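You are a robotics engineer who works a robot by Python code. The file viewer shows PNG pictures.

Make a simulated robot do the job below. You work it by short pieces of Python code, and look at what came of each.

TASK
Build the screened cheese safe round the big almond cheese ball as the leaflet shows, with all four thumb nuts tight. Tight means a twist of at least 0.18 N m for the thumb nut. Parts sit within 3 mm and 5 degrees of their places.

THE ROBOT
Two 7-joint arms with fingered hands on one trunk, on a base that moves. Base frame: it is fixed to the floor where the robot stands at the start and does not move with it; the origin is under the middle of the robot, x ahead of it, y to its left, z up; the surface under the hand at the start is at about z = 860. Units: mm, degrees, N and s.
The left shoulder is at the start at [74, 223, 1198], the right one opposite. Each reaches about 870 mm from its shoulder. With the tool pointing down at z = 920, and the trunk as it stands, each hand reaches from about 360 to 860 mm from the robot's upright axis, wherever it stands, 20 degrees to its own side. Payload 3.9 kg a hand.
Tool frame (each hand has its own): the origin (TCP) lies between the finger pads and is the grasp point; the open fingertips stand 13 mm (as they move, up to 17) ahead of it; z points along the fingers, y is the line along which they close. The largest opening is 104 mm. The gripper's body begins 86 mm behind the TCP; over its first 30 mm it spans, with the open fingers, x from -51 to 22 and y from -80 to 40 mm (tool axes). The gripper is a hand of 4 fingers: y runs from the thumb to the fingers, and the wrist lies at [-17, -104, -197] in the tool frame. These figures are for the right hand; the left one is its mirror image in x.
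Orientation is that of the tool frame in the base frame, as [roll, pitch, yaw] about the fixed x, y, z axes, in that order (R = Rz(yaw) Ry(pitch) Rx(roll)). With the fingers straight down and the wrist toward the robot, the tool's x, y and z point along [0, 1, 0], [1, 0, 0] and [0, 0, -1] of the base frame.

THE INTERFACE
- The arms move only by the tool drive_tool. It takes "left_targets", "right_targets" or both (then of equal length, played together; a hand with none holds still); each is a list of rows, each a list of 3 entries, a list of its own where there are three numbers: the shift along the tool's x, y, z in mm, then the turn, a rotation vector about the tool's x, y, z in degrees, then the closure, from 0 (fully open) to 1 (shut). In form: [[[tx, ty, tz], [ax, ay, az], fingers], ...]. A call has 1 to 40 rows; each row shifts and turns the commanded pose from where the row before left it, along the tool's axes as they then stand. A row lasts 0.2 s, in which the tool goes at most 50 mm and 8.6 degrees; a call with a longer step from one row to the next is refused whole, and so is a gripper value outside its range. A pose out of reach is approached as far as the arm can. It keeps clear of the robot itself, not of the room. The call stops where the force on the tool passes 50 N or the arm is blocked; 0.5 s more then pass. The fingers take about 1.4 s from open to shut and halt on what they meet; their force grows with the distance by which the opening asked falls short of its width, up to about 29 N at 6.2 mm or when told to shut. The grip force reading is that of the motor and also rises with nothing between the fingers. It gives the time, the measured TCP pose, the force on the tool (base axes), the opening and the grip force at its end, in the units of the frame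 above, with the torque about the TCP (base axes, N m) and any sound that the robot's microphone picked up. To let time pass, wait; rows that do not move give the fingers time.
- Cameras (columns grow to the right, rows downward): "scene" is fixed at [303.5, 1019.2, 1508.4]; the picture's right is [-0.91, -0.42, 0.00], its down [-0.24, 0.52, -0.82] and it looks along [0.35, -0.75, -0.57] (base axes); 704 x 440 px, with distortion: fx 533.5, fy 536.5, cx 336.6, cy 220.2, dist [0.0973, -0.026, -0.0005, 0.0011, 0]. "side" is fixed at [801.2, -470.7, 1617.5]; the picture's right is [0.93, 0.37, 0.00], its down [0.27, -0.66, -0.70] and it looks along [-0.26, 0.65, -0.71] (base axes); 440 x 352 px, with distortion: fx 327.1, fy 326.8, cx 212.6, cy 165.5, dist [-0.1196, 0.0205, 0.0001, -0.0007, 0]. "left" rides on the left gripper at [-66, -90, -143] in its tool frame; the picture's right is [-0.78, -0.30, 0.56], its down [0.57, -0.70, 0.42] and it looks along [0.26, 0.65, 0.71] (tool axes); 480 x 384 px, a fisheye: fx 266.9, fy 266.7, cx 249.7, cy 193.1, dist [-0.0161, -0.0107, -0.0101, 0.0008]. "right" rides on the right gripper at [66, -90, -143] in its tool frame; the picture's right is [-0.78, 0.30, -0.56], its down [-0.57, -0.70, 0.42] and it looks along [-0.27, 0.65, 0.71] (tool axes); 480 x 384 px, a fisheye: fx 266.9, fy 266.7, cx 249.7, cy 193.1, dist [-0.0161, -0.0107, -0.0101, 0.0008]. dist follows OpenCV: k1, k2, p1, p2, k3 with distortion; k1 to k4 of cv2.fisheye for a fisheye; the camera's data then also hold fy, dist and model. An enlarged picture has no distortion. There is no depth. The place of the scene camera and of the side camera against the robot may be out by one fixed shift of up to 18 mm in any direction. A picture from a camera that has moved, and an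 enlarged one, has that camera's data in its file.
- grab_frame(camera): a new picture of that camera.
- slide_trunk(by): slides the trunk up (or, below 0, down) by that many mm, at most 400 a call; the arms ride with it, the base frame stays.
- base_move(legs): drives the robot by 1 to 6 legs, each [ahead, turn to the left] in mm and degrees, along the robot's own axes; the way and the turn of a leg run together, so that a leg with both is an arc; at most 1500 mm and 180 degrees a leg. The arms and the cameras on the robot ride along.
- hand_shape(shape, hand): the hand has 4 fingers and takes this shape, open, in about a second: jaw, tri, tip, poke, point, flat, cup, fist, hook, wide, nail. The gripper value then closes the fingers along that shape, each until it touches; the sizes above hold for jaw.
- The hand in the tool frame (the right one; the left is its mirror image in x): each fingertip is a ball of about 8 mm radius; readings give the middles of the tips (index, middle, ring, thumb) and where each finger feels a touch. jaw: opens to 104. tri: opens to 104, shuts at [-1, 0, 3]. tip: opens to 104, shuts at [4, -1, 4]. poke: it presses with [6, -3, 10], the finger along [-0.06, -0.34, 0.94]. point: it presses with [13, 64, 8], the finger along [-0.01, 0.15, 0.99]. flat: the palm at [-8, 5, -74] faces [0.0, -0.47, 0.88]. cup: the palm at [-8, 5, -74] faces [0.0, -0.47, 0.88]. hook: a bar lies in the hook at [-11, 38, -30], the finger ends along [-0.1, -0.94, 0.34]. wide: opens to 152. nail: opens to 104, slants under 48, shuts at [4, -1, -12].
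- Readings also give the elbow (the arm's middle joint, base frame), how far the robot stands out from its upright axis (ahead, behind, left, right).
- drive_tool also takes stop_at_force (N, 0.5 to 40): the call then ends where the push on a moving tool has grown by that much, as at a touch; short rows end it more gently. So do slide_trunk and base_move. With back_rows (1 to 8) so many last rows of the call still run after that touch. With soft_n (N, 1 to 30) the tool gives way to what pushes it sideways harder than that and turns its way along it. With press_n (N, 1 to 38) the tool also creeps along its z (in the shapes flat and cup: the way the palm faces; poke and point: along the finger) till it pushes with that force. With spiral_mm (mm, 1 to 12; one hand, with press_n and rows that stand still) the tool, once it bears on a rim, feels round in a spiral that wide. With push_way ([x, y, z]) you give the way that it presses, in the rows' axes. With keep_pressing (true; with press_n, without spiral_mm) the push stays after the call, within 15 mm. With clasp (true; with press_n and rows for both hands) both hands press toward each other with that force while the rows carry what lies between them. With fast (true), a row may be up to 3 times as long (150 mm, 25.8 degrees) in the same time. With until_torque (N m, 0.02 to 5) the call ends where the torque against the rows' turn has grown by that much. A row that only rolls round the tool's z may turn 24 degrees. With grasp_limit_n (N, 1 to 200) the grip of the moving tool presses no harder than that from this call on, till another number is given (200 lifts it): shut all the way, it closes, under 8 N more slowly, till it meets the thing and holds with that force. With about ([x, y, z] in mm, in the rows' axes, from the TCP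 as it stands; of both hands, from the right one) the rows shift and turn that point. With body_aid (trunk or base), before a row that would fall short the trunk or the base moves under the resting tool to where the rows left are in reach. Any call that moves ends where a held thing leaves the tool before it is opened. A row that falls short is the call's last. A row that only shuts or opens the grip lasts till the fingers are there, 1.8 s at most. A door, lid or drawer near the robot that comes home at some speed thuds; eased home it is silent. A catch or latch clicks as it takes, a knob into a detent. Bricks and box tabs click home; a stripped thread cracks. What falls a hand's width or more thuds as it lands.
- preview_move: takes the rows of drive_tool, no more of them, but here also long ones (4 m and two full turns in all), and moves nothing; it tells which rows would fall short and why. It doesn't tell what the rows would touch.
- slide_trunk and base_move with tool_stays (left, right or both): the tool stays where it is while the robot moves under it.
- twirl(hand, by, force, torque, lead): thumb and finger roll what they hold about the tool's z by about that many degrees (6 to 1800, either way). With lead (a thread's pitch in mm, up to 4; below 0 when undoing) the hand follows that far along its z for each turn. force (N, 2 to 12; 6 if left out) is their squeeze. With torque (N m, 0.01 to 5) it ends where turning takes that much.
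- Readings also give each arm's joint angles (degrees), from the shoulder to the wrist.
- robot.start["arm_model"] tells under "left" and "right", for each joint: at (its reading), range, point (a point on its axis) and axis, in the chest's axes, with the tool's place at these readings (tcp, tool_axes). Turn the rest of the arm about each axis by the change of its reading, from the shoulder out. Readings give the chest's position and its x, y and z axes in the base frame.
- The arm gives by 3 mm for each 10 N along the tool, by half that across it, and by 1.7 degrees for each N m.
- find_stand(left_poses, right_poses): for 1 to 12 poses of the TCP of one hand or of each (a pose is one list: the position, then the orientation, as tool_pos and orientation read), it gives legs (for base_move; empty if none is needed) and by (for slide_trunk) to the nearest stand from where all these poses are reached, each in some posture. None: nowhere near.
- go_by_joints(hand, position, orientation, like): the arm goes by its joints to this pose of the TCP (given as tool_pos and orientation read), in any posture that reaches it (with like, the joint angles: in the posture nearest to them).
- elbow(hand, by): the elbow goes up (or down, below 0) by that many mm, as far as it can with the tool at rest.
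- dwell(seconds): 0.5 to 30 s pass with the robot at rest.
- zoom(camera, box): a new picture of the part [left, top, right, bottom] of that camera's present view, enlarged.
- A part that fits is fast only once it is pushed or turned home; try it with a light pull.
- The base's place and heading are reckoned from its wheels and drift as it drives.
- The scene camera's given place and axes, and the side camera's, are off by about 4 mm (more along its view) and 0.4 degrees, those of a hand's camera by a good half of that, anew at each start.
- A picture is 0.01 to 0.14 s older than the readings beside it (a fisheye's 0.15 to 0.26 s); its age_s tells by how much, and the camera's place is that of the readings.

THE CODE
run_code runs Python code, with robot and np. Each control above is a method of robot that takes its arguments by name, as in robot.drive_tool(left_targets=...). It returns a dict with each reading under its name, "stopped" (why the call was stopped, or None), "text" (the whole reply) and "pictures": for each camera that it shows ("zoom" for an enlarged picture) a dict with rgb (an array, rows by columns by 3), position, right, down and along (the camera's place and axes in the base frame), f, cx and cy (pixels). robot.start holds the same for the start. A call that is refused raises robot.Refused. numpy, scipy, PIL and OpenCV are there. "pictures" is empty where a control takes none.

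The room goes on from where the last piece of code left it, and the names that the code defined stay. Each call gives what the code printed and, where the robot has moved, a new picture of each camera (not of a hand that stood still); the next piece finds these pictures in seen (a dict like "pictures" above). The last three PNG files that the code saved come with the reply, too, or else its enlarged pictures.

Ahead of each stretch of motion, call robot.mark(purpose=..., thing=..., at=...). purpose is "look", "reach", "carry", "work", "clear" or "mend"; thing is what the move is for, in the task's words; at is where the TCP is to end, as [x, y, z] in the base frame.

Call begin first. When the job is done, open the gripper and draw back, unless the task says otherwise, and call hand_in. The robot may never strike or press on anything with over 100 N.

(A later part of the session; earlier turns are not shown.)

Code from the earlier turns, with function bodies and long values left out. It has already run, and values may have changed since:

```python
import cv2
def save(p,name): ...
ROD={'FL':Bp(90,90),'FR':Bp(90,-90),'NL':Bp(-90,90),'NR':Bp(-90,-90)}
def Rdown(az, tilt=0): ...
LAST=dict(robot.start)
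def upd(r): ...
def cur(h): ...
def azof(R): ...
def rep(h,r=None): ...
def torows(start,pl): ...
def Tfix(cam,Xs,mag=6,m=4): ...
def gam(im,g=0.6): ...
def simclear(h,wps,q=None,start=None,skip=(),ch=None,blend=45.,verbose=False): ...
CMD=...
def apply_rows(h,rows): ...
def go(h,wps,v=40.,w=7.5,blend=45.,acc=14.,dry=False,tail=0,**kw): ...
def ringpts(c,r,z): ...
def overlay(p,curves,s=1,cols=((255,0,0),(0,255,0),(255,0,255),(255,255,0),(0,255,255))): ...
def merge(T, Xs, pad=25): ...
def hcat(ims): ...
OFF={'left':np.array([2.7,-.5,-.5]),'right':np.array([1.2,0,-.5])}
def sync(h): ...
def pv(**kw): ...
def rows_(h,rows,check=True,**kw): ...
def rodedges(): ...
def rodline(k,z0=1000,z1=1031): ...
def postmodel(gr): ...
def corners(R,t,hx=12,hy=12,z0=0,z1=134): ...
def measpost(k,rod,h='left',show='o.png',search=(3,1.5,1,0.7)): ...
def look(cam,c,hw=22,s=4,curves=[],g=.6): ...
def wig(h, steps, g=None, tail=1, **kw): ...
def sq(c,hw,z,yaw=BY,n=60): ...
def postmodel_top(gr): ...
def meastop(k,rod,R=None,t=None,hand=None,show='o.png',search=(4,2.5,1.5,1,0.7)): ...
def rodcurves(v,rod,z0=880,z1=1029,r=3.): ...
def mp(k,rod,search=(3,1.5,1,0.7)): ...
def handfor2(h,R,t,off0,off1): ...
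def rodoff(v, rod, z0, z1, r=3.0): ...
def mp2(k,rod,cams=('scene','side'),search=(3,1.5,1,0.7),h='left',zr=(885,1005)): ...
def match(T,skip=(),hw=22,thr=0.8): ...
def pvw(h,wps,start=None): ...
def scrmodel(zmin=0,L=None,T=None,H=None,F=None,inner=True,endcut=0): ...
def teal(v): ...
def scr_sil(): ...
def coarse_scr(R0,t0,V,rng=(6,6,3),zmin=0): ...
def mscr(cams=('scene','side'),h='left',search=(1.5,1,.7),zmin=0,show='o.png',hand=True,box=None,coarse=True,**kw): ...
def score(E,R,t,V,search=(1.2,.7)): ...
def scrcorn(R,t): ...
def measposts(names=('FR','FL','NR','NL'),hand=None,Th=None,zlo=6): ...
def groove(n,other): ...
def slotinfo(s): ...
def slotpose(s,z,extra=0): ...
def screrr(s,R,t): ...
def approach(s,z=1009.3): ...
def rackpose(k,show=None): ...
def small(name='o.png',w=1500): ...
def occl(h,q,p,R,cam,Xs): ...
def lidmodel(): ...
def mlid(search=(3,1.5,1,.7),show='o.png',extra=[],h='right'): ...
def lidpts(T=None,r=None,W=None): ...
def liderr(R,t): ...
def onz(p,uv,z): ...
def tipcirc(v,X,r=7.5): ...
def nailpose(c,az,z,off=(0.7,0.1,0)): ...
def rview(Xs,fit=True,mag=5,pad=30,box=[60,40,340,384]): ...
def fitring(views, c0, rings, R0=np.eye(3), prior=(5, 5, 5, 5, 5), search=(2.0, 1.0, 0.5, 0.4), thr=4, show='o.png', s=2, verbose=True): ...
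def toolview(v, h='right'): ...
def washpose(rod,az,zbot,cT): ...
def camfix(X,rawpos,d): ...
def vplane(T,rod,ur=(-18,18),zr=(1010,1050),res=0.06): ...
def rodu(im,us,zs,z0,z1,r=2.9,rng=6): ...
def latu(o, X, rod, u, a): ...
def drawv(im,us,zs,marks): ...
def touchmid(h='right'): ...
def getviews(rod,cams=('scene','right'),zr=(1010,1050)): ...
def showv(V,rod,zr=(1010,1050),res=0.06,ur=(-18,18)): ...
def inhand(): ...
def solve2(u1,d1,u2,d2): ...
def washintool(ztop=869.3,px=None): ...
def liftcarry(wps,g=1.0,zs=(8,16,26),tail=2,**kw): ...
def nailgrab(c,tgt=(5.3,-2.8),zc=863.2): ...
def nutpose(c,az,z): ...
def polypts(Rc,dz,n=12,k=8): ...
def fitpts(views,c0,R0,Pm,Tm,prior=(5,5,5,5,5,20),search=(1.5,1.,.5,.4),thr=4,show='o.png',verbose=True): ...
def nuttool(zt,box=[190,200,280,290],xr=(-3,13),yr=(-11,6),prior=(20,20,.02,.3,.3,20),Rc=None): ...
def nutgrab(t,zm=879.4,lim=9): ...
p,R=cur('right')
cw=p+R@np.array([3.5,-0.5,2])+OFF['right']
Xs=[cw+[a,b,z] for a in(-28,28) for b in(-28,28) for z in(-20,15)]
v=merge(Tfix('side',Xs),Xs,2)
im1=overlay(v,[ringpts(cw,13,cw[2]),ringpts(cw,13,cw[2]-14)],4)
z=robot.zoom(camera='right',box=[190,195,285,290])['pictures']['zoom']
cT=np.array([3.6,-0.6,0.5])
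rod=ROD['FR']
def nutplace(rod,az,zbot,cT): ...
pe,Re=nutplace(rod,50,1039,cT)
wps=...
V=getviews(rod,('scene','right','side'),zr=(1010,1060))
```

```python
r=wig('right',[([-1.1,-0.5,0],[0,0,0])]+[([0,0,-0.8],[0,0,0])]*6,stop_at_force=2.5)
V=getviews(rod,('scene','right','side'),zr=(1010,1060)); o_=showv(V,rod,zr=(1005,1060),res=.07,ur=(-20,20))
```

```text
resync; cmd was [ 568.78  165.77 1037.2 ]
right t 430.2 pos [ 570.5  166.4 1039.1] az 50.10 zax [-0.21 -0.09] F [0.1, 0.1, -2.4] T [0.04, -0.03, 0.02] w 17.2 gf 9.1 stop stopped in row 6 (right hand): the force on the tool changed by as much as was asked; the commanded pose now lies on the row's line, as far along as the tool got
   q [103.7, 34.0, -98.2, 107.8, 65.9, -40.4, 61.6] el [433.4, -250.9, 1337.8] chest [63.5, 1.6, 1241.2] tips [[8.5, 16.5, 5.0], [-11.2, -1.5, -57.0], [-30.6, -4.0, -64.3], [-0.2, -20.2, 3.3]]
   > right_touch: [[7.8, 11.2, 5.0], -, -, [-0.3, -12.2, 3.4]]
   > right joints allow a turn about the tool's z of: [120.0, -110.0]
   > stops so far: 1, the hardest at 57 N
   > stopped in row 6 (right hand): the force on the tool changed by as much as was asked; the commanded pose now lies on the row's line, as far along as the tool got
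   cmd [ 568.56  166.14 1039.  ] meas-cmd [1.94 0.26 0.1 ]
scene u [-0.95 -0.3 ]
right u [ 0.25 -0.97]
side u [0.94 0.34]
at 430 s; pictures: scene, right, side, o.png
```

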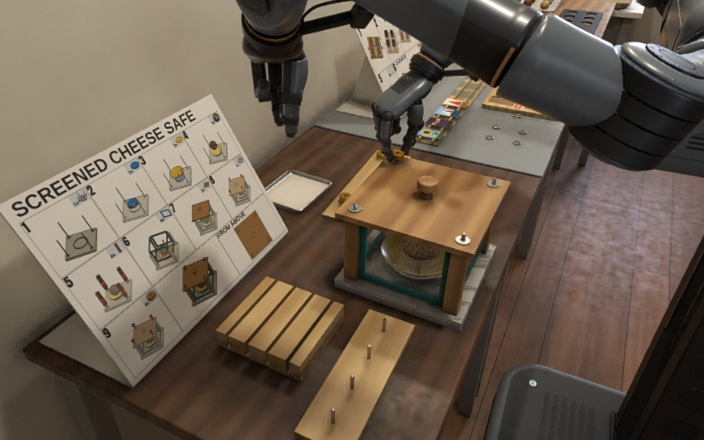

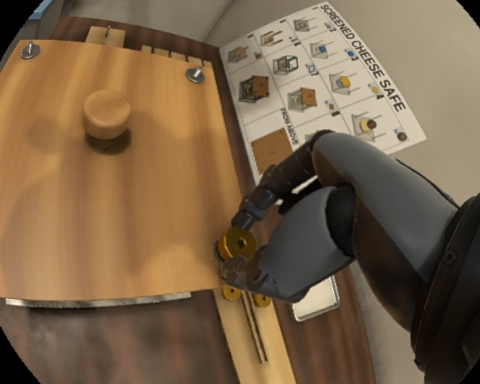

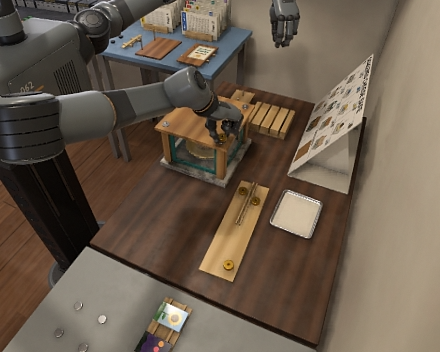

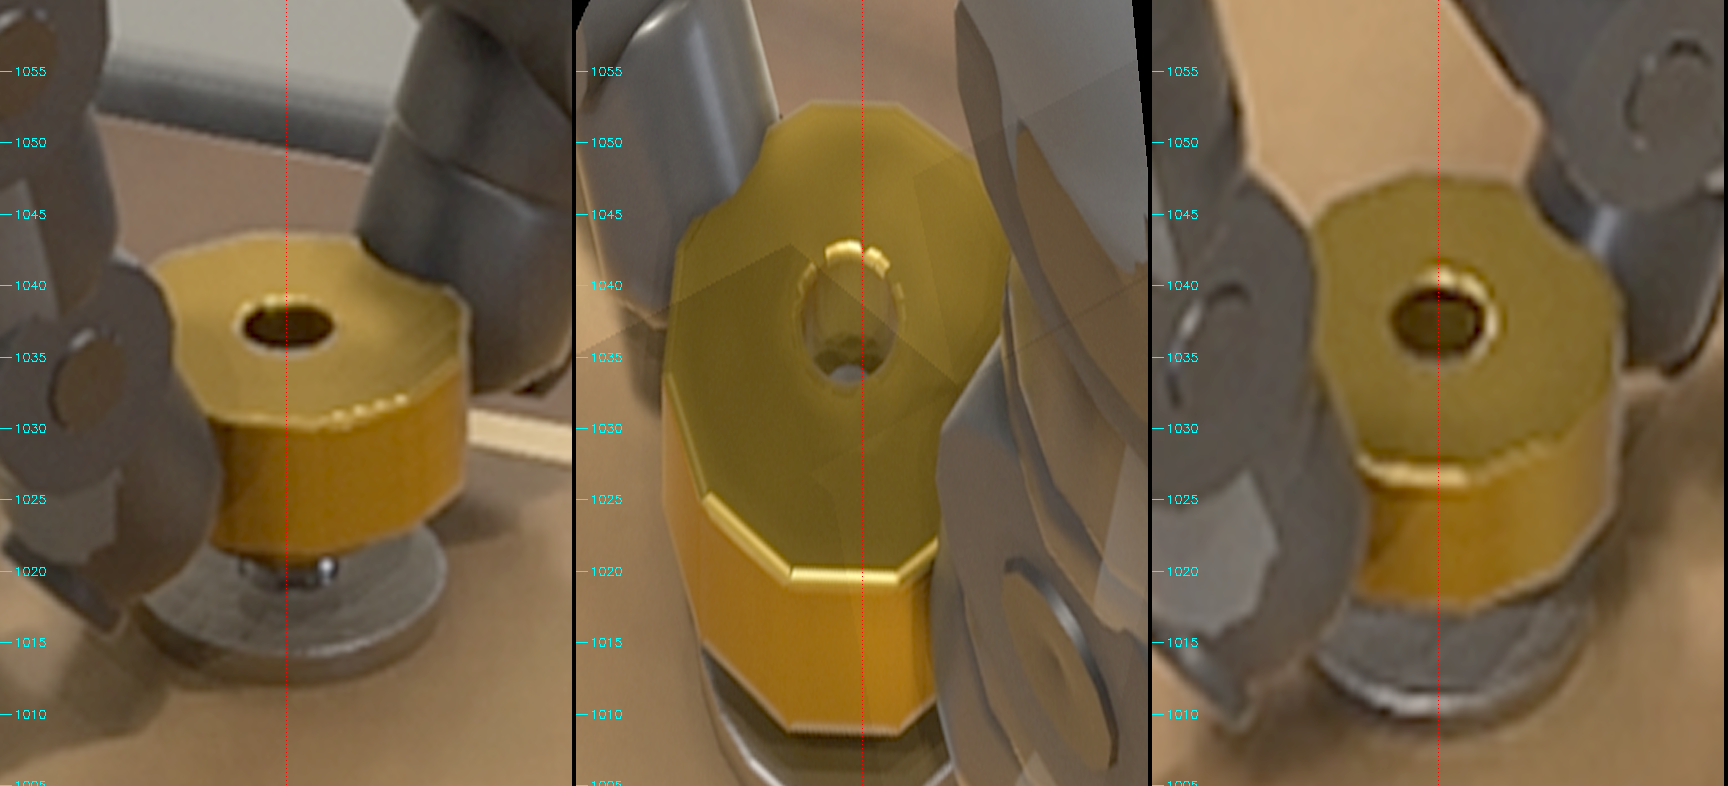

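```python
robot.mark(purpose='work',thing='thumb nut',at=[569,166,1036])
r=upd(robot.twirl(hand='right',by=720,force=6,torque=0.27,lead=1.0)); rep('right'); sync('right')
V=getviews(rod,('scene','right','side'),zr=(1010,1060)); o_=showv(V,rod,zr=(1005,1060),res=.07,ur=(-20,20))
```

```text
right t 497.2 pos [ 561.9  168.8 1036.2] az 34.50 zax [-0.66 -0.09] F [0.9, -0.5, -0.2] T [-0.04, 0.01, 0.0] w 26.2 gf 0.0 stop None
   q [69.6, 21.9, -67.5, 106.3, 42.2, -78.5, 60.3] el [429.4, -243.9, 1165.2] chest [63.2, 1.4, 1241.7] tips [[8.6, 19.5, 4.1], [-10.8, -3.1, -45.8], [-29.9, -7.1, -54.9], [0.2, -22.4, 3.1]]
   > left_mean force: [-0.13, 0.05, 0.15]
   > right_mean force: [0.0, -0.12, 0.22]
   > stops so far: 1, the hardest at 57 N
   > fingers rolled: 556.0
   > strokes: 10
scene u [-0.95 -0.3 ]
right u [-0.05 -1.  ]
side u [0.94 0.34]
at 497 s; pictures: scene, right, side, o.png
```

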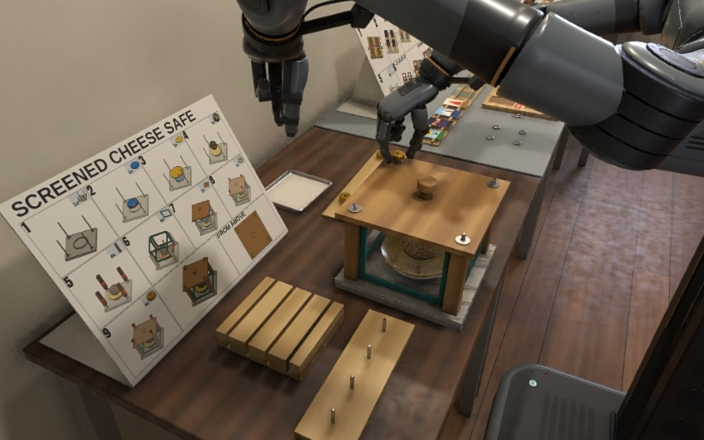

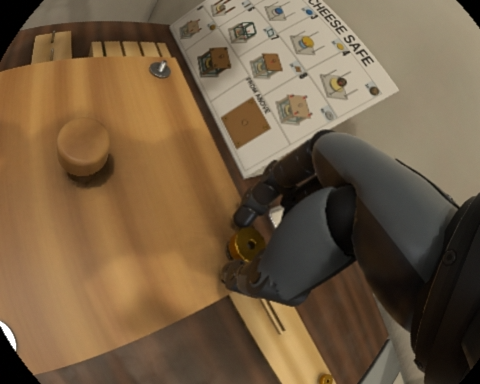

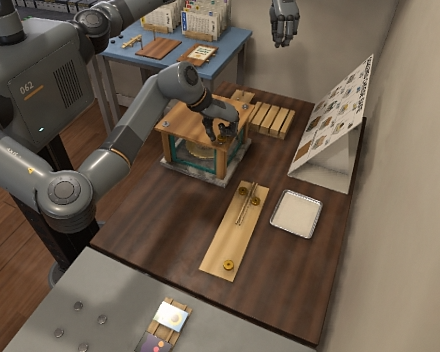

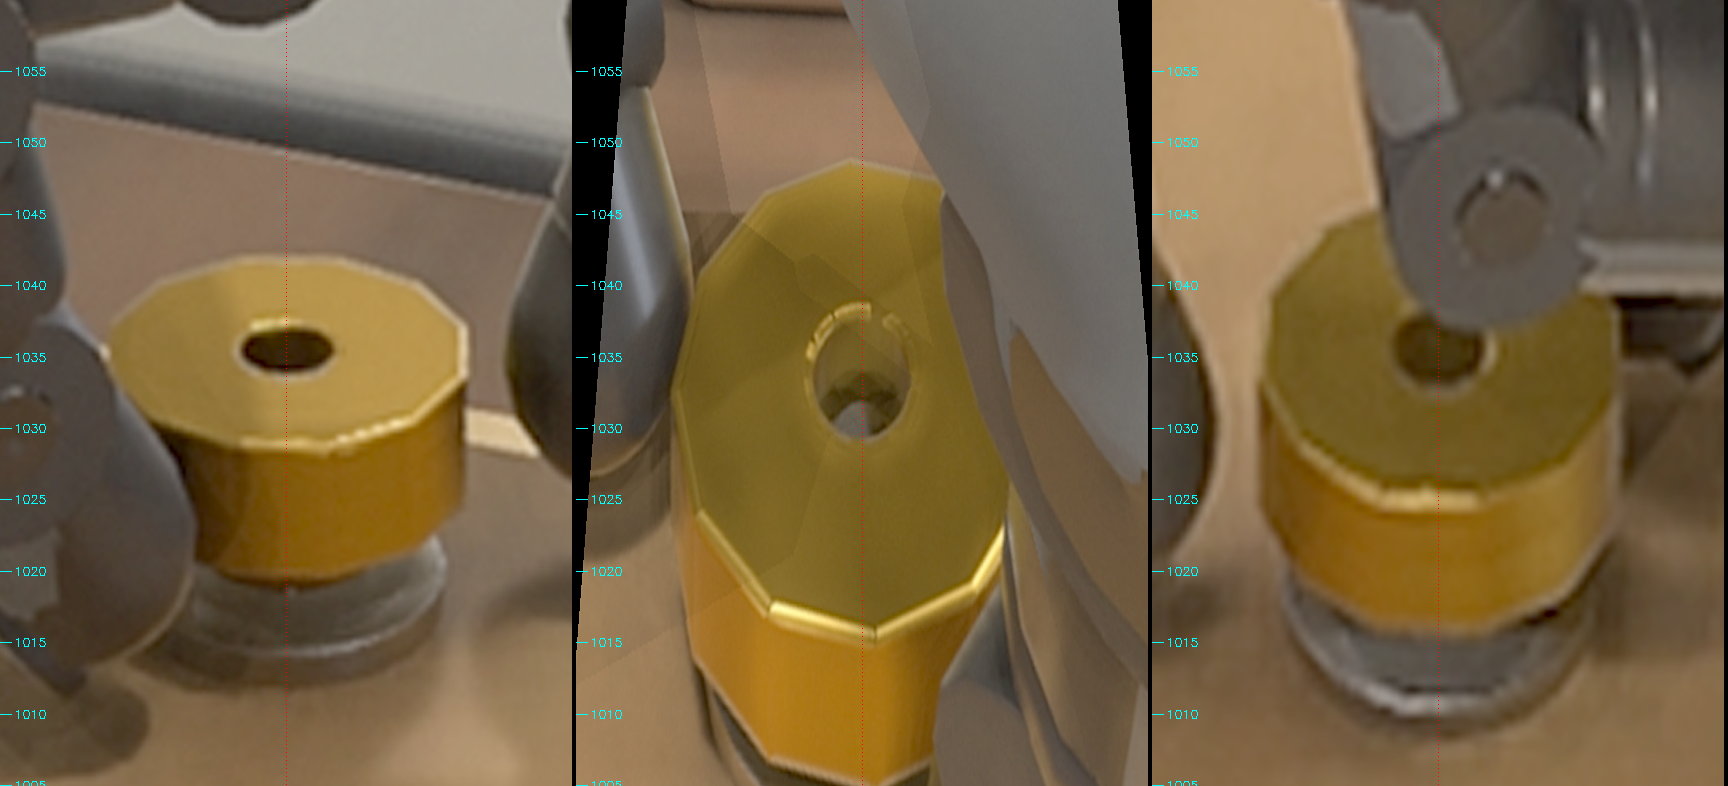

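```python
print(r['text']); print({k:v for k,v in r.items() if k not in('text','pictures') and not k.startswith('left')})
```

```text
t: 497.2
left_tool_pos: [630.0, 449.4, 1205.6]
left_orientation: [180.0, -0.1, 35.1]
left_force: [-0.8, -0.1, 0.7]
left_mean force: [-0.13, 0.05, 0.15]
left_torque: [0.02, 0.0, 0.02]
left_gripper_width: 19.8
left_gripper_force: 0.0
left_shape: tri
left_fingertips: [[-7.9, 17.7, 3.8], [10.8, 17.0, 4.1], [29.9, -7.4, -53.3], [-1.2, -18.5, 2.3]]
left_joint angles: [60.8, 91.2, -38.3, 78.1, 122.8, -85.4, -46.1]
left_elbow: [249.6, 486.1, 1303.7]
right_tool_pos: [561.9, 168.8, 1036.2]
right_orientation: [-179.4, -0.3, 124.5]
right_force: [0.9, -0.5, -0.2]
right_mean force: [0.0, -0.12, 0.22]
right_torque: [-0.04, 0.01, 0.0]
right_gripper_width: 26.2
right_gripper_force: 0.0
right_shape: tip
right_fingertips: [[8.6, 19.5, 4.1], [-10.8, -3.1, -45.8], [-29.9, -7.1, -54.9], [0.2, -22.4, 3.1]]
right_joint angles: [69.6, 21.9, -67.5, 106.3, 42.2, -78.5, 60.3]
right_elbow: [429.4, -243.9, 1165.2]
trunk travel left (down, up): [-694.0, 246.0]
robot x, y, heading: [61.0, -0.8, -0.1]
stands out: [624.0, 235.0, 593.0, 307.0]
chest position: [63.2, 1.4, 1241.7]
chest axes: [[1.0, -0.0023, -0.0002], [0.0023, 1.0, -0.0002], [0.0002, 0.0002, 1.0]]
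stops so far: 1, the hardest at 57 N
fingers rolled: 556.0
strokes: 10
{'stopped': None, 't': 497.2, 'right_tool_pos': [561.9, 168.8, 1036.2], 'right_orientation': [-179.4, -0.3, 124.5], 'right_force': [0.9, -0.5, -0.2], 'right_mean force': [0.0, -0.12, 0.22], 'right_torque': [-0.04, 0.01, 0.0], 'right_gripper_width': 26.2, 'right_gripper_force': 0.0, 'right_shape': 'tip', 'right_fingertips': [[8.6, 19.5, 4.1], [-10.8, -3.1, -45.8], [-29.9, -7.1, -54.9], [0.2, -22.4, 3.1]], 'right_joint angles': [69.6, 21.9, -67.5, 106.3, 42.2, -78.5, 60.3], 'right_elbow': [429.4, -243.9, 1165.2], 'trunk travel left (down, up)': [-694.0, 246.0], 'robot x, y, heading': [61.0, -0.8, -0.1], 'stands out': [624.0, 235.0, 593.0, 307.0], 'chest position': [63.2, 1.4, 1241.7], 'chest axes': [[1.0, -0.0023, -0.0002], [0.0023, 1.0, -0.0002], [0.0002, 0.0002, 1.0]], 'stops so far': '1, the hardest at 57 N', 'fingers rolled': 556.0, 'strokes': 10}
at 497 s; pictures: none, as the robot has not moved
```

```python
p,R=cur('right'); zt=p[2]-1035.5-1.2
t,Rn_,_=nuttool(zt,xr=(-8,8),yr=(-6,8),box=[200,200,290,290])
print('rod in measured coords',p+R@(t+[0.2,2.2,0.7]))
print(CMD['right'][0],azof(CMD['right'][1]))
for a in(60,90,120,150,180,-60,-90,-120,-150):
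    print(a,robot.preview_move(right_targets=[[[0,0,0],[0,0,a],0.68]])['text'].split('\nt:')[0][:200])
```

```text
centre [-2.1   2.68 -0.5 ] axis(deg) [ 1.8  -1.64] yaw 3.4 inl [(58, 72)]
rod in measured coords [ 567.    169.99 1035.94]
[ 562.45  169.81 1036.6 ] 34.62992509801081
60 every row is in reach
right fingertips at the last pose, as now bent (base frame): [[584.0, 169.0, 1032.0], [555.0, 161.0, 1083.0], [544.0, 146.0, 1091.0], [542.0, 179.0, 1034.0]]
90 every row is in reach
right fingertips at the last pose, as now bent (base frame): [[581.0, 158.0, 1032.0], [552.0, 166.0, 1083.0], [534.0, 159.0, 1091.0], [550.0, 188.0, 1034.0]]
120 right hand would fall short: row 1 (row 1: the arm would meet the robot's body; short by 0.0 mm and 8.0 degrees; no clear posture reaches the last pose from here; it does with the base 100.0 mm ahead 
150 right hand would fall short: row 1 (row 1: the arm would meet the robot's body; short by 0.0 mm and 38.0 degrees; no clear posture reaches the last pose from here; it does with the base 200.0 mm ahead
180 right hand would fall short: row 1 (row 1: the arm would meet the robot's body; short by 0.0 mm and 68.0 degrees; no clear posture reaches the last pose from here; it does with the base 200.0 mm ahead
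-60 every row is in reach
right fingertips at the last pose, as now bent (base frame): [[552.0, 189.0, 1033.0], [574.0, 168.0, 1082.0], [593.0, 166.0, 1090.0], [564.0, 148.0, 1034.0]]
-90 every row is in reach
right fingertips at the last pose, as now bent (base frame): [[543.0, 181.0, 1033.0], [573.0, 174.0, 1082.0], [591.0, 181.0, 1090.0], [575.0, 152.0, 1034.0]]
-120 every row is in reach
right fingertips at the last pose, as now bent (base frame): [[540.0, 170.0, 1033.0], [570.0, 179.0, 1082.0], [582.0, 194.0, 1090.0], [582.0, 160.0, 1033.0]]
-150 right hand would fall short: row 1 (row 1: the arm would meet the robot's body; short by 0.0 mm and 16.0 degrees; no clear posture reaches the last pose from here; it does with the base 100.0 mm ahead
at 497 s; pictures: scene, side, o.png
```

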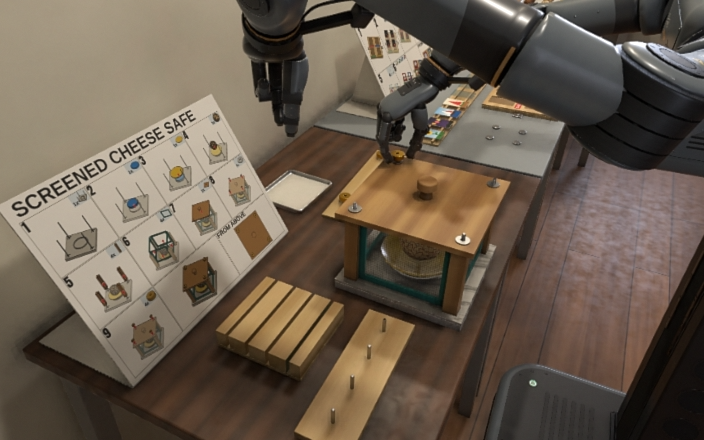

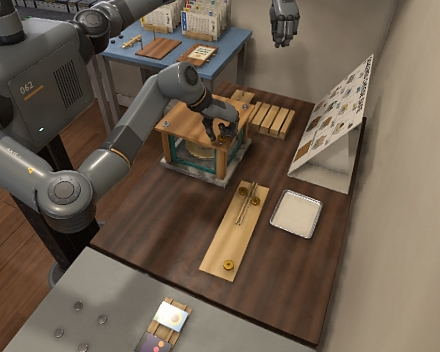

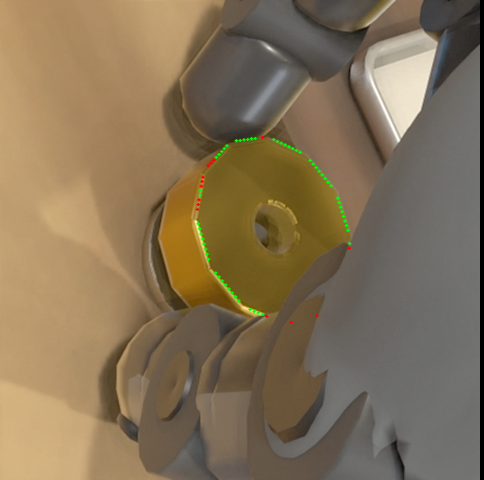

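```python
CN=np.array([3.9,-0.7,0.])
def axpose(c,az,z):
    R=Rdown(az); return np.r_[c[:2],z]-R@CN,R
cR=np.array([567.2,168.8])
wps=[(*axpose(cR,a,1035.),0.66) for a in(34.6,60,90,115)]
q,st=simclear('right',wps,skip=('rodFR',))
wps2=[(*axpose(cR,a,1035.),0.66) for a in(90,60,30,0,-35)]
q,st=simclear('right',wps2,q=q,start=st,skip=('rodFR',))
```

```text
clear [(64, 'lid', 'knuck', [571.0, 167.0, 1035.0]), (72, 'post4', 'knuck', [569.0, 166.0, 1035.0]), (85, 'knob', 'knuck', [570.0, 171.0, 1035.0])] 
  end q [ 75.  17. -57.  78.  99. -75. -45.] el [ 437. -210. 1195.] margins [ 95.  40.  79.  38.  65.  38. 113.]
 clear [(64, 'lid', 'knuck', [570.0, 171.0, 1035.0]), (72, 'post4', 'knuck', [570.0, 171.0, 1035.0]), (80, 'knob', 'thumb', [566.0, 165.0, 1035.0])] 
  end q [  74.   -1.  -67.   84.   36. -119.  118.] el [ 412. -127. 1161.] margins [95. 22. 77. 38. 66. -4. 54.]
at 497 s; pictures: none, as the robot has not moved
```

```python
def ramp(total,step,acc=8.):
    # angles per row with a soft start and end
    n=1
    while True:
        s=np.minimum(step,np.minimum(acc*(np.arange(n)+1),acc*(n-np.arange(n))))
        if s.sum()>=abs(total): return s*total/s.sum()
        n+=1
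def arcposes(c,az0,az1,z0,z1,g,step,acc=8.):
    s=np.cumsum(ramp(az1-az0,step,acc)); return [(*axpose(c,az0+a,z0+(z1-z0)*a/(az1-az0)),g) for a in s]
robot.mark(purpose='work',thing='thumb nut',at=[570,171,1035])
p0,R0_=CMD['right']; ZN=1035.3
pl=[(p0,R0_,0.66),(*axpose(cR,36,ZN),0.66)]+arcposes(cR,36,125,ZN,ZN,0.66,22,10)
rows=torows(CMD['right'],pl); print(np.round([r_[0]+r_[1] for r_ in rows],1))
try:
    r=rows_('right',rows+[[[0,0,0],[0,0,0],0.66]])
except robot.Refused as e: print('refused',e)
```

```text
[[  0.    0.    0.    0.    0.    0. ]
 [ -7.4   4.1   1.3  -0.6  -0.1  -1.4]
 [  0.1   0.6   0.    0.    0.   -8.6]
 [  0.4   1.1   0.    0.    0.  -17.1]
 [  0.4   1.2   0.    0.    0.  -18.8]
 [  0.4   1.2   0.    0.    0.  -18.8]
 [  0.4   1.1   0.    0.    0.  -17.1]
 [  0.1   0.6   0.    0.    0.   -8.6]]
right t 499.7 pos [ 570.5  171.5 1035.8] az 125.10 zax [-0.09  0.3 ] F [0.8, -0.6, -0.7] T [-0.03, 0.02, 0.0] w 34.3 gf 0.0 stop None
   q [77.5, 13.1, -55.2, 71.2, 102.6, -81.6, -56.8] el [435.5, -186.4, 1199.3] chest [63.2, 1.1, 1241.7] tips [[8.6, 24.4, 4.3], [-10.8, -3.1, -45.8], [-29.9, -7.1, -54.9], [-0.2, -25.8, 2.6]]
   > right joints allow a turn about the tool's z of: [200.0, -30.0]
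   > stops so far: 1, the hardest at 57 N
   cmd [ 569.99  171.61 1035.3 ] meas-cmd [ 0.51 -0.11  0.5 ]
at 500 s; pictures: scene, right, side
```

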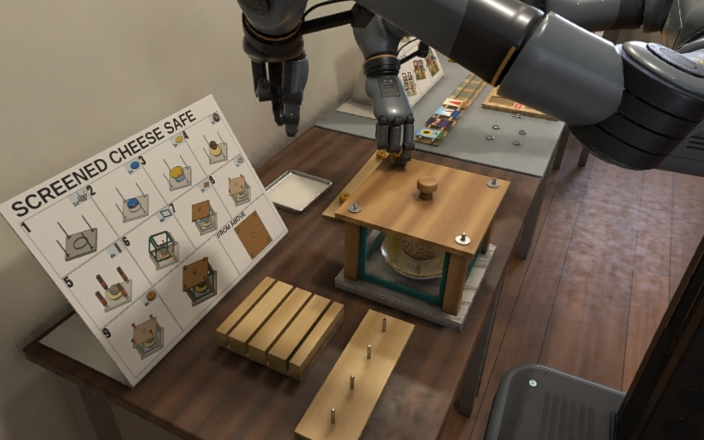

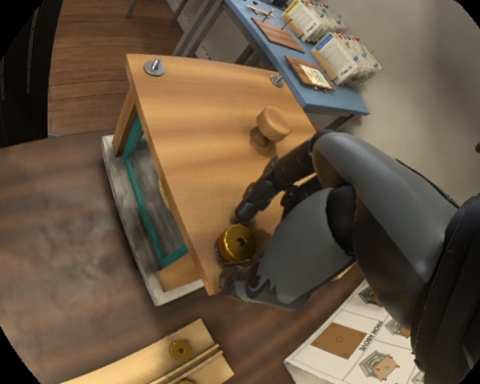

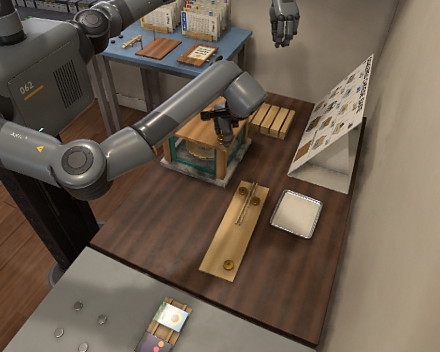

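```python
p,R=cur('right'); t,Rn_,_=nuttool(p[2]-1035.5-1.2)
print('true in tool',t+[-0.6,1.5,0])
def turn(c,az1,z1,step=11,tq=0.2,tail=2,**kw):
    az0=azof(CMD['right'][1]); z0=CMD['right'][0][2]
    rows=torows(CMD['right'],arcposes(c,az0,az1,z0,z1,1.0,step,5))+[[[0,0,0],[0,0,0],1.0]]*tail
    pv(right_targets=rows); r=upd(robot.drive_tool(right_targets=rows,until_torque=tq,**kw)); apply_rows('right',rows)
    if r['stopped']: sync('right')
    rep('right'); print('  cmd',CMD['right'][0],azof(CMD['right'][1])); return r
r=rows_('right',[[[0,0,0],[0,0,0],1.0]]*2,grasp_limit_n=16)
r=turn(cR,-5,ZN-0.35)
```

```text
centre [ 5.89 -0.38 -0.9 ] axis(deg) [ 2.6  -0.71] yaw 2.6 inl [(85, 93)]
true in tool [ 5.29  1.12 -0.9 ]
right t 501.4 pos [ 568.6  172.2 1035.3] az 125.00 zax [-0.17  0.25] F [-2.4, 0.2, 0.4] T [0.04, 0.04, -0.05] w 16.7 gf 16.5 stop None
   q [77.4, 13.2, -55.3, 71.4, 102.5, -81.5, -56.6] el [435.4, -189.5, 1200.8] chest [62.7, 1.5, 1241.7] tips [[7.2, 15.2, 3.7], [-11.0, -2.6, -52.8], [-29.2, -6.8, -60.6], [-2.3, -17.4, 2.9]]
   > left_mean force: [-0.02, 0.17, 0.02]
   > right_mean force: [-0.93, 0.08, -0.06]
   > right_touch: [[7.6, 10.1, 4.3], -, -, [-2.1, -12.3, 2.2]]
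   > right joints allow a turn about the tool's z of: [200.0, -30.0]
   > stops so far: 1, the hardest at 57 N
   cmd [ 569.99  171.61 1035.3 ] meas-cmd [-1.39  0.59  0.  ]
right t 504.8 pos [ 568.3  164.  1035.3] az -5.20 zax [0.33 0.27] F [-1.6, -1.4, 0.3] T [-0.03, -0.03, 0.04] w 17.7 gf 15.7 stop None
   q [73.9, 12.2, -71.0, 99.0, 36.6, -101.7, 97.6] el [431.3, -188.0, 1175.9] chest [62.8, 1.1, 1241.7] tips [[8.1, 14.1, 4.7], [-11.2, -2.5, -56.9], [-30.1, -5.0, -64.9], [-1.0, -19.5, 3.2]]
   > left_mean force: [-0.05, -0.45, -0.12]
   > right_mean force: [-2.36, -1.34, 0.32]
   > right_touch: [[7.2, 8.3, 4.0], -, -, [0.2, -13.6, 3.3]]
   > right joints allow a turn about the tool's z of: [70.0, -170.0]
   > stops so far: 1, the hardest at 57 N
  cmd [ 567.56  164.85 1034.95] -4.99999999999997
at 505 s; pictures: scene, right, side, o.png
```

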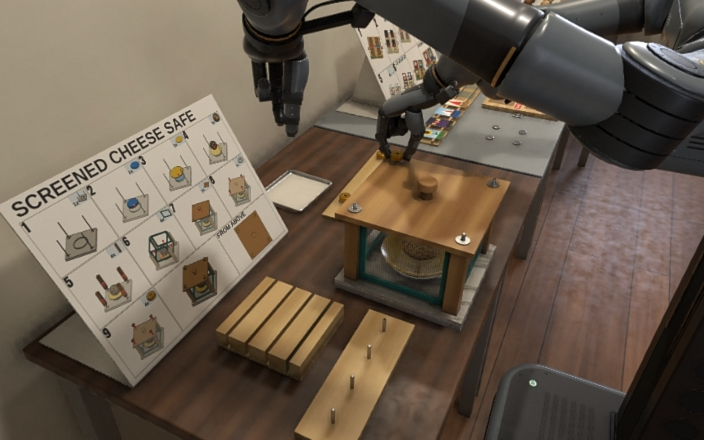

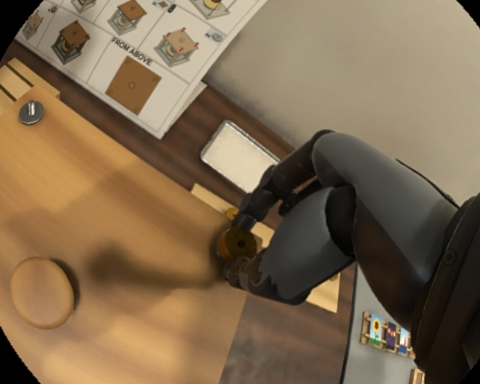

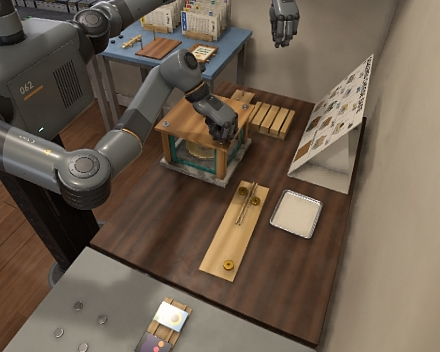

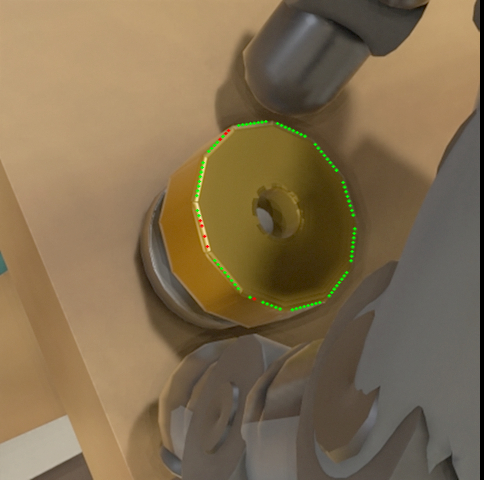

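```python
def short(tag=''):
    p,R=cur('right'); print(tag,'t',LAST['t'],'pos',p,'az %.1f'%azof(R),'F',LAST.get('right_mean force'),'T',LAST['right_torque'],'w',LAST['right_gripper_width'],'gf',LAST['right_gripper_force'],'touch',[x for x in LAST['right_touch'] if x] if LAST.get('right_touch') else None,'| stop',LAST['stopped'],[l for l in LAST['text'].split('\n') if 'sound' in l or 'heard' in l])
def drv(rows,**kw):
    pv(right_targets=rows); LAST.pop('right_touch',None); LAST.pop('right_mean force',None)
    r=upd(robot.drive_tool(right_targets=rows,**kw)); apply_rows('right',rows)
    if r['stopped']: sync('right')
    return r
def rewind(c,az1,z,lim=16,g=0.67):
    az0=azof(CMD['right'][1]); z0=CMD['right'][0][2]; p0,R0_=CMD['right']
    pl=[(p0,R0_,g)]+arcposes(c,az0,az1,z0,z,g,23,11); pl+=[pl[-1],(pl[-1][0],pl[-1][1],1.0)]
    r=drv(torows(CMD['right'],pl),grasp_limit_n=lim); short('rew'); return r
def turn(c,az1,z1,step=12,tq=0.2,tail=2,**kw):
    az0=azof(CMD['right'][1]); z0=CMD['right'][0][2]
    rows=torows(CMD['right'],arcposes(c,az0,az1,z0,z1,1.0,step,5))+[[[0,0,0],[0,0,0],1.0]]*tail
    r=drv(rows,until_torque=tq,**kw); short('turn'); return r
cR=np.array([566.5,168.6]); zc=CMD['right'][0][2]
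for i in range(3):
    r=rewind(cR,125,zc)
    if r['stopped']: break
    zc-=0.3
    r=turn(cR,-5,zc)
    if r['stopped']: break
V=getviews(rod,('scene','right','side'),zr=(1010,1060)); o_=showv(V,rod,zr=(1005,1060),res=.07,ur=(-20,20))
```

```text
rew t 508.8 pos [ 568.3  170.  1033.9] az 125.0 F [-0.34, 0.35, -0.22] T [0.04, -0.01, 0.0] w 21.3 gf 16.2 touch [[6.6, 11.7, 4.3], [1.9, -11.7, 2.2]] | stop None []
turn t 512.3 pos [ 567.3  163.4 1035.5] az -4.8 F [-1.87, -1.01, -0.22] T [-0.04, -0.02, 0.07] w 18.5 gf 11.2 touch [[6.1, 9.9, 3.8], [2.2, -12.7, 3.1]] | stop None []
rew t 516.6 pos [ 568.1  171.9 1036.2] az 125.1 F [-0.51, -0.07, 0.02] T [0.06, 0.01, 0.0] w 19.0 gf 16.0 touch [[5.9, 11.6, 3.8], [1.4, -11.6, 2.1]] | stop None []
turn t 519.9 pos [ 567.8  164.2 1034.8] az -4.9 F [-1.92, -0.06, 0.18] T [-0.02, 0.04, 0.03] w 18.2 gf 15.0 touch [[6.5, 9.4, 3.9], [2.5, -14.2, 3.1]] | stop None []
rew t 523.9 pos [ 570.6  170.6 1035.5] az 125.3 F [-0.06, -0.03, 0.01] T [0.01, 0.03, 0.0] w 22.0 gf 7.1 touch [[6.0, 12.4, 3.9], [2.4, -12.1, 1.9]] | stop None []
turn t 527.0 pos [ 567.5  162.5 1035.2] az -5.0 F [-4.32, -1.67, -0.32] T [-0.04, 0.04, 0.04] w 21.0 gf 16.2 touch [[5.3, 10.7, 2.8], [0.7, -13.1, 3.4]] | stop None []
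scene u [-0.95 -0.3 ]
right u [-0.63 -0.78]
side u [0.94 0.34]
at 527 s; pictures: scene, right, side, o.png
```

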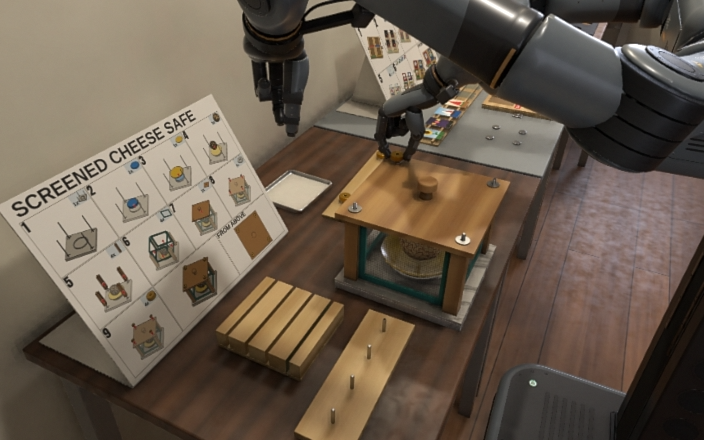

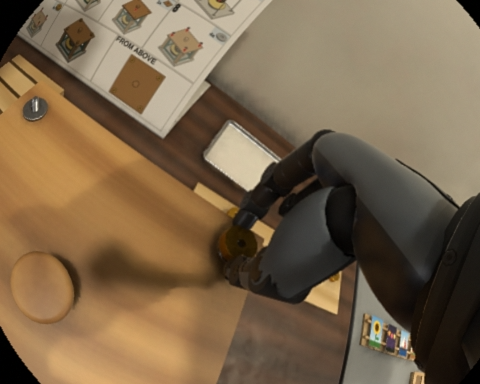

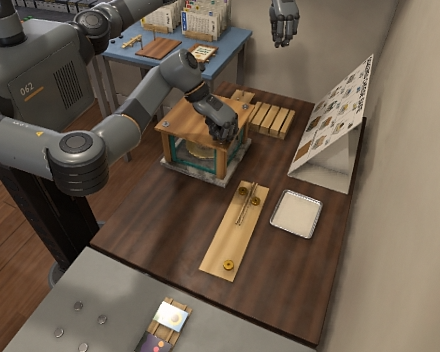

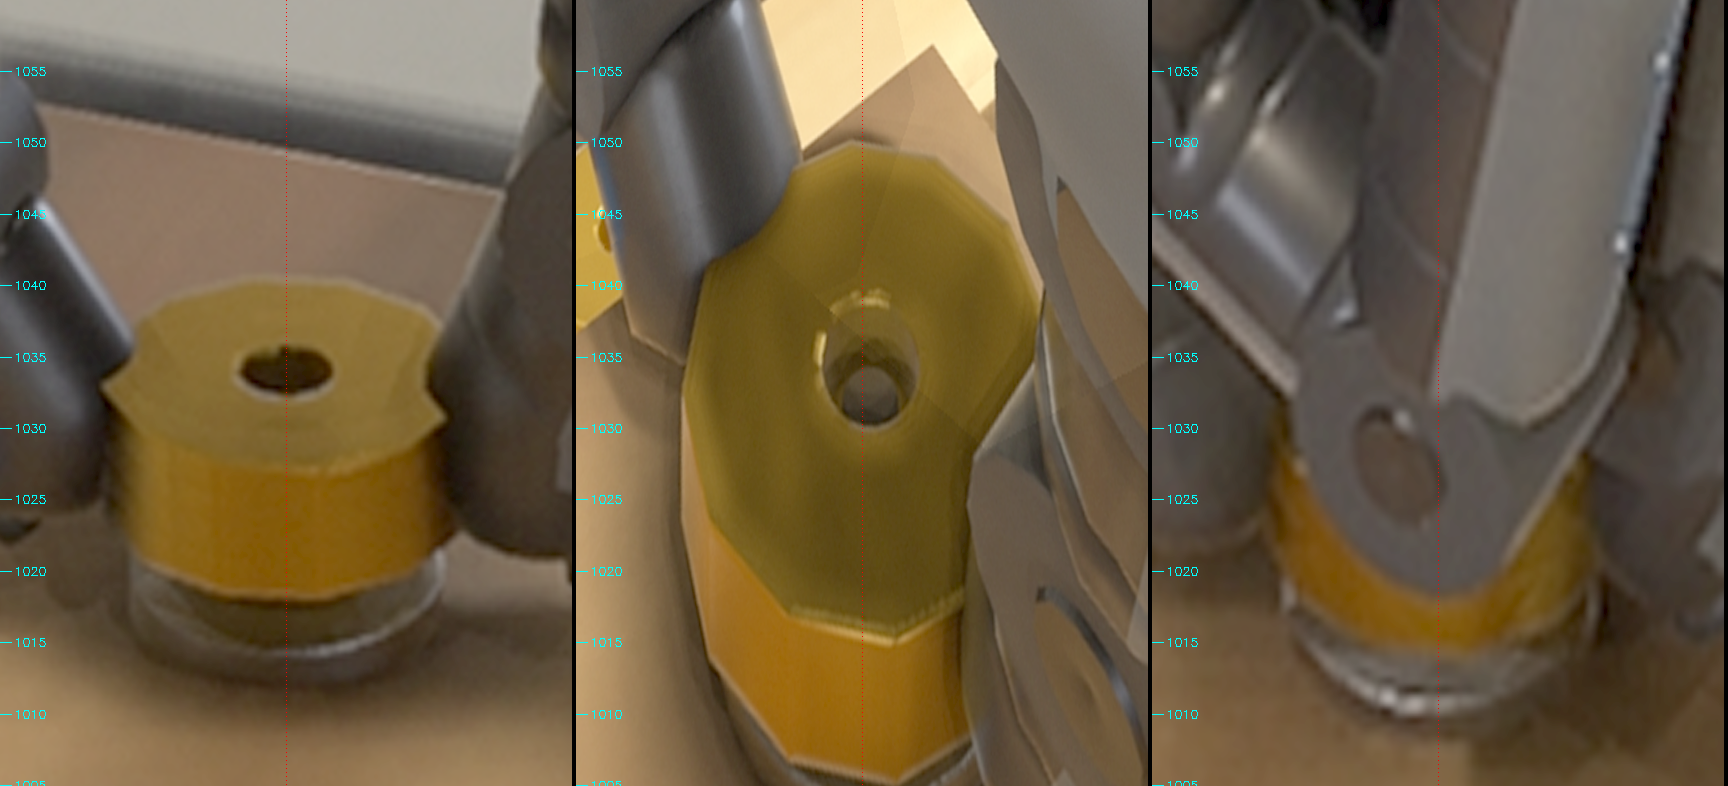

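```python
cR=np.array([566.1,168.4]); CN=np.array([3.9,-0.4,0.])
for i in range(2):
    r=rewind(cR,125,zc)
    if r['stopped']: break
    zc-=0.2
    r=turn(cR,-5,zc,step=10)
    if r['stopped']: break
print(r['text'][-700:])
V=getviews(rod,('scene','right','side'),zr=(1010,1060)); o_=showv(V,rod,zr=(1005,1060),res=.07,ur=(-20,20))
```

```text
rew t 532.0 pos [ 568.2  169.9 1035.6] az 125.5 F [-0.7, 0.24, -0.03] T [-0.01, 0.02, 0.05] w 21.2 gf 7.3 touch [[6.6, 12.6, 3.9], [2.2, -14.1, 3.4]] | stop None []
turn t 535.8 pos [ 566.8  163.  1034.8] az -4.7 F [-0.04, 0.64, 0.04] T [-0.02, -0.02, 0.05] w 19.1 gf 16.0 touch [[6.3, 11.1, 3.8], [1.3, -13.8, 1.6]] | stop None []
rew t 540.2 pos [ 568.5  170.1 1034.1] az 125.3 F [-0.85, 0.42, 0.23] T [0.04, 0.05, 0.05] w 20.5 gf 12.8 touch [[5.9, 12.6, 4.0], [1.7, -14.7, 2.1]] | stop None []
turn t 543.5 pos [ 567.   163.  1035.2] az -4.5 F [0.77, 0.92, 0.63] T [0.01, -0.03, 0.02] w 21.4 gf 7.2 touch [[6.6, 10.8, 4.1], [2.4, -14.0, 1.6]] | stop None []
: [0.01, -0.03, 0.02]
right_gripper_width: 21.4
right_gripper_force: 7.2
right_shape: tip
right_fingertips: [[7.9, 16.7, 4.1], [-11.5, -2.0, -57.2], [-29.9, -5.0, -64.2], [0.2, -20.2, 2.5]]
right_touch: [[6.6, 10.8, 4.1], -, -, [2.4, -14.0, 1.6]]
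right_joint angles: [93.6, 19.6, -85.5, 102.4, 55.7, -88.3, 109.9]
right_elbow: [441.8, -194.7, 1276.1]
right joints allow a turn about the tool's z of: [70.0, -170.0]
trunk travel left (down, up): [-691.0, 249.0]
robot x, y, heading: [61.0, -0.8, -0.1]
stands out: [624.0, 235.0, 593.0, 287.0]
chest position: [63.1, -0.1, 1239.7]
chest axes: [[1.0, -0.0024, -0.0006], [0.0024, 1.0, -0.0005], [0.0006, 0.0005, 1.0]]
stops so far: 1, the hardest at 57 N
scene u [-0.95 -0.3 ]
right u [-0.63 -0.78]
side u [0.94 0.34]
at 544 s; pictures: scene, side, o.png
```

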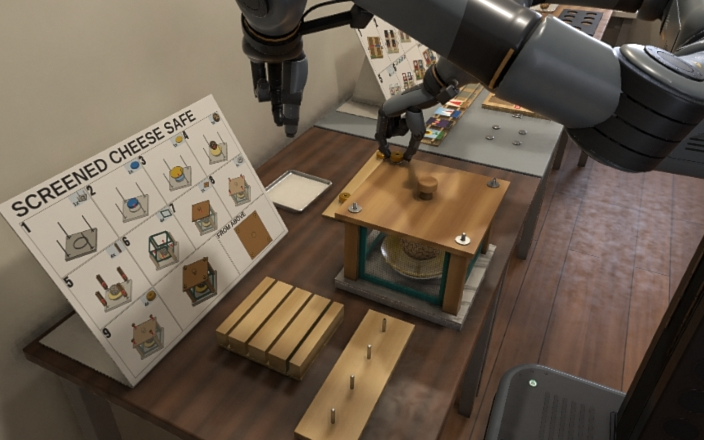

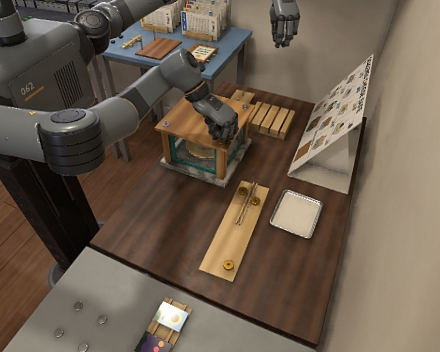

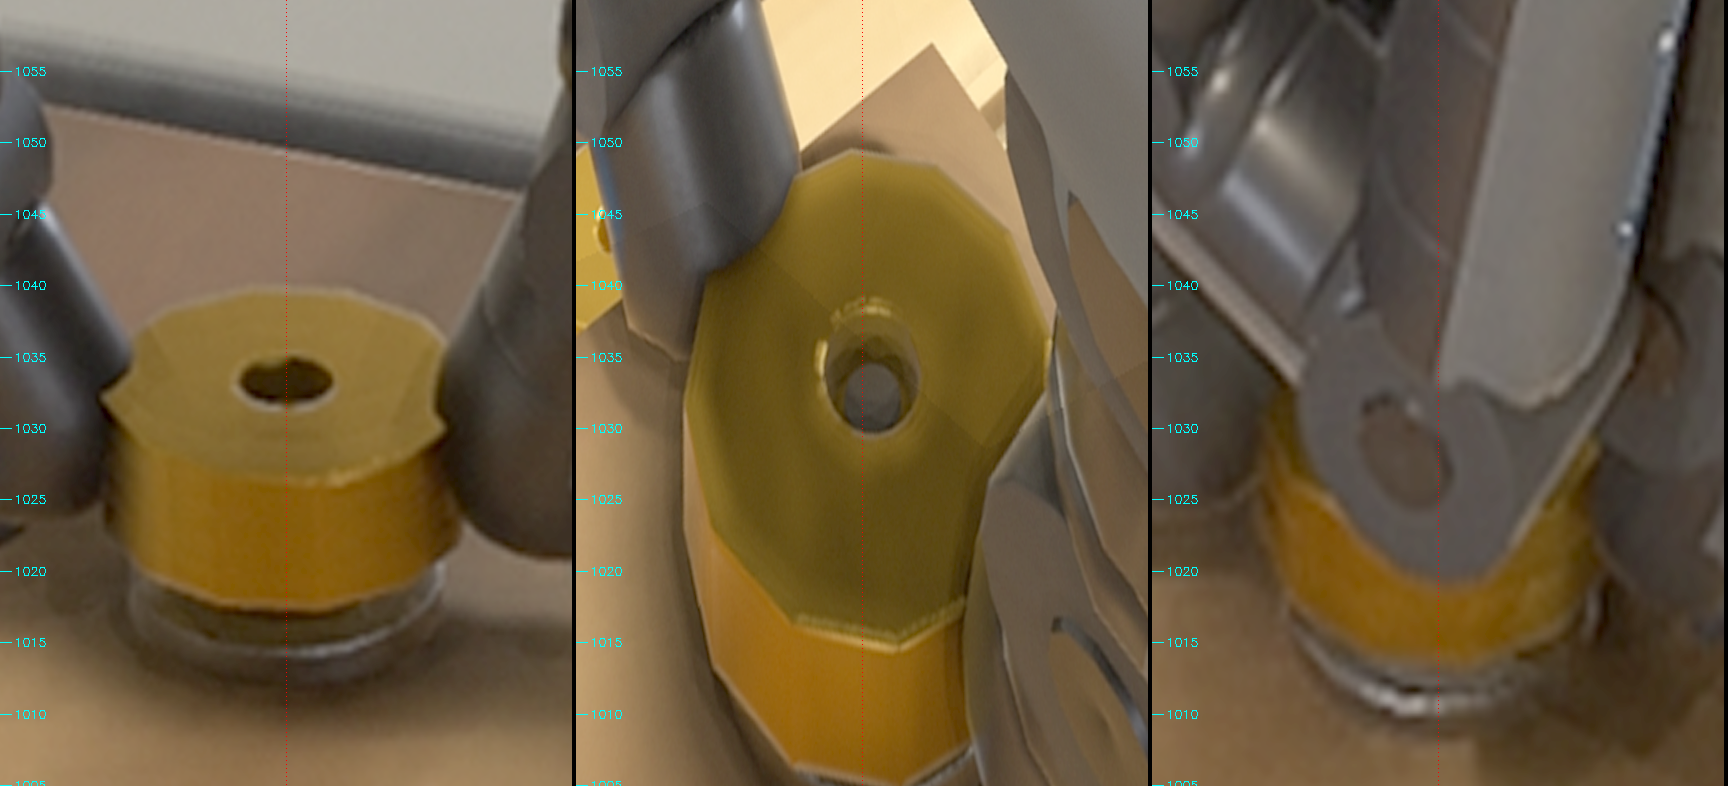

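```python
def rewind(c,az1,z,lim=22,g=0.67):
    az0=azof(CMD['right'][1]); z0=CMD['right'][0][2]; p0,R0_=CMD['right']
    pl=[(p0,R0_,g)]+arcposes(c,az0,az1,z0,z,g,23,11); pl+=[pl[-1]]+[(pl[-1][0],pl[-1][1],1.0)]*2
    r=drv(torows(CMD['right'],pl),grasp_limit_n=lim); short('rew'); return r
zc=1033.2
r=rewind(cR,125,zc)
zc-=0.2
r=turn(cR,-5,zc,step=10)
print(r['text'][-300:])
V=getviews(rod,('scene','right'),zr=(1010,1060)); o_=showv(V,rod,zr=(1005,1060),res=.07,ur=(-20,20))
```

```text
rew t 547.8 pos [ 567.4  169.8 1034.5] az 125.2 F [-0.47, 0.32, 0.04] T [0.01, 0.0, 0.03] w 19.1 gf 11.9 touch [[6.1, 11.4, 4.1], [1.9, -13.2, 3.7]] | stop None []
turn t 551.6 pos [ 567.4  163.4 1034.4] az -4.6 F [0.39, 2.4, -0.16] T [-0.01, -0.01, 0.16] w 19.1 gf 22.1 touch [[6.0, 11.3, 3.8], [-0.1, -13.0, 1.8]] | stop None []
 [70.0, -170.0]
trunk travel left (down, up): [-691.0, 249.0]
robot x, y, heading: [61.0, -0.8, -0.1]
stands out: [624.0, 235.0, 594.0, 287.0]
chest position: [64.5, 1.3, 1232.6]
chest axes: [[1.0, -0.0021, -0.0005], [0.0021, 1.0, -0.0008], [0.0005, 0.0008, 1.0]]
stops so far: 1, the hardest at 57 N
scene u [-0.95 -0.3 ]
right u [-0.64 -0.77]
at 552 s; pictures: scene, side, o.png
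```

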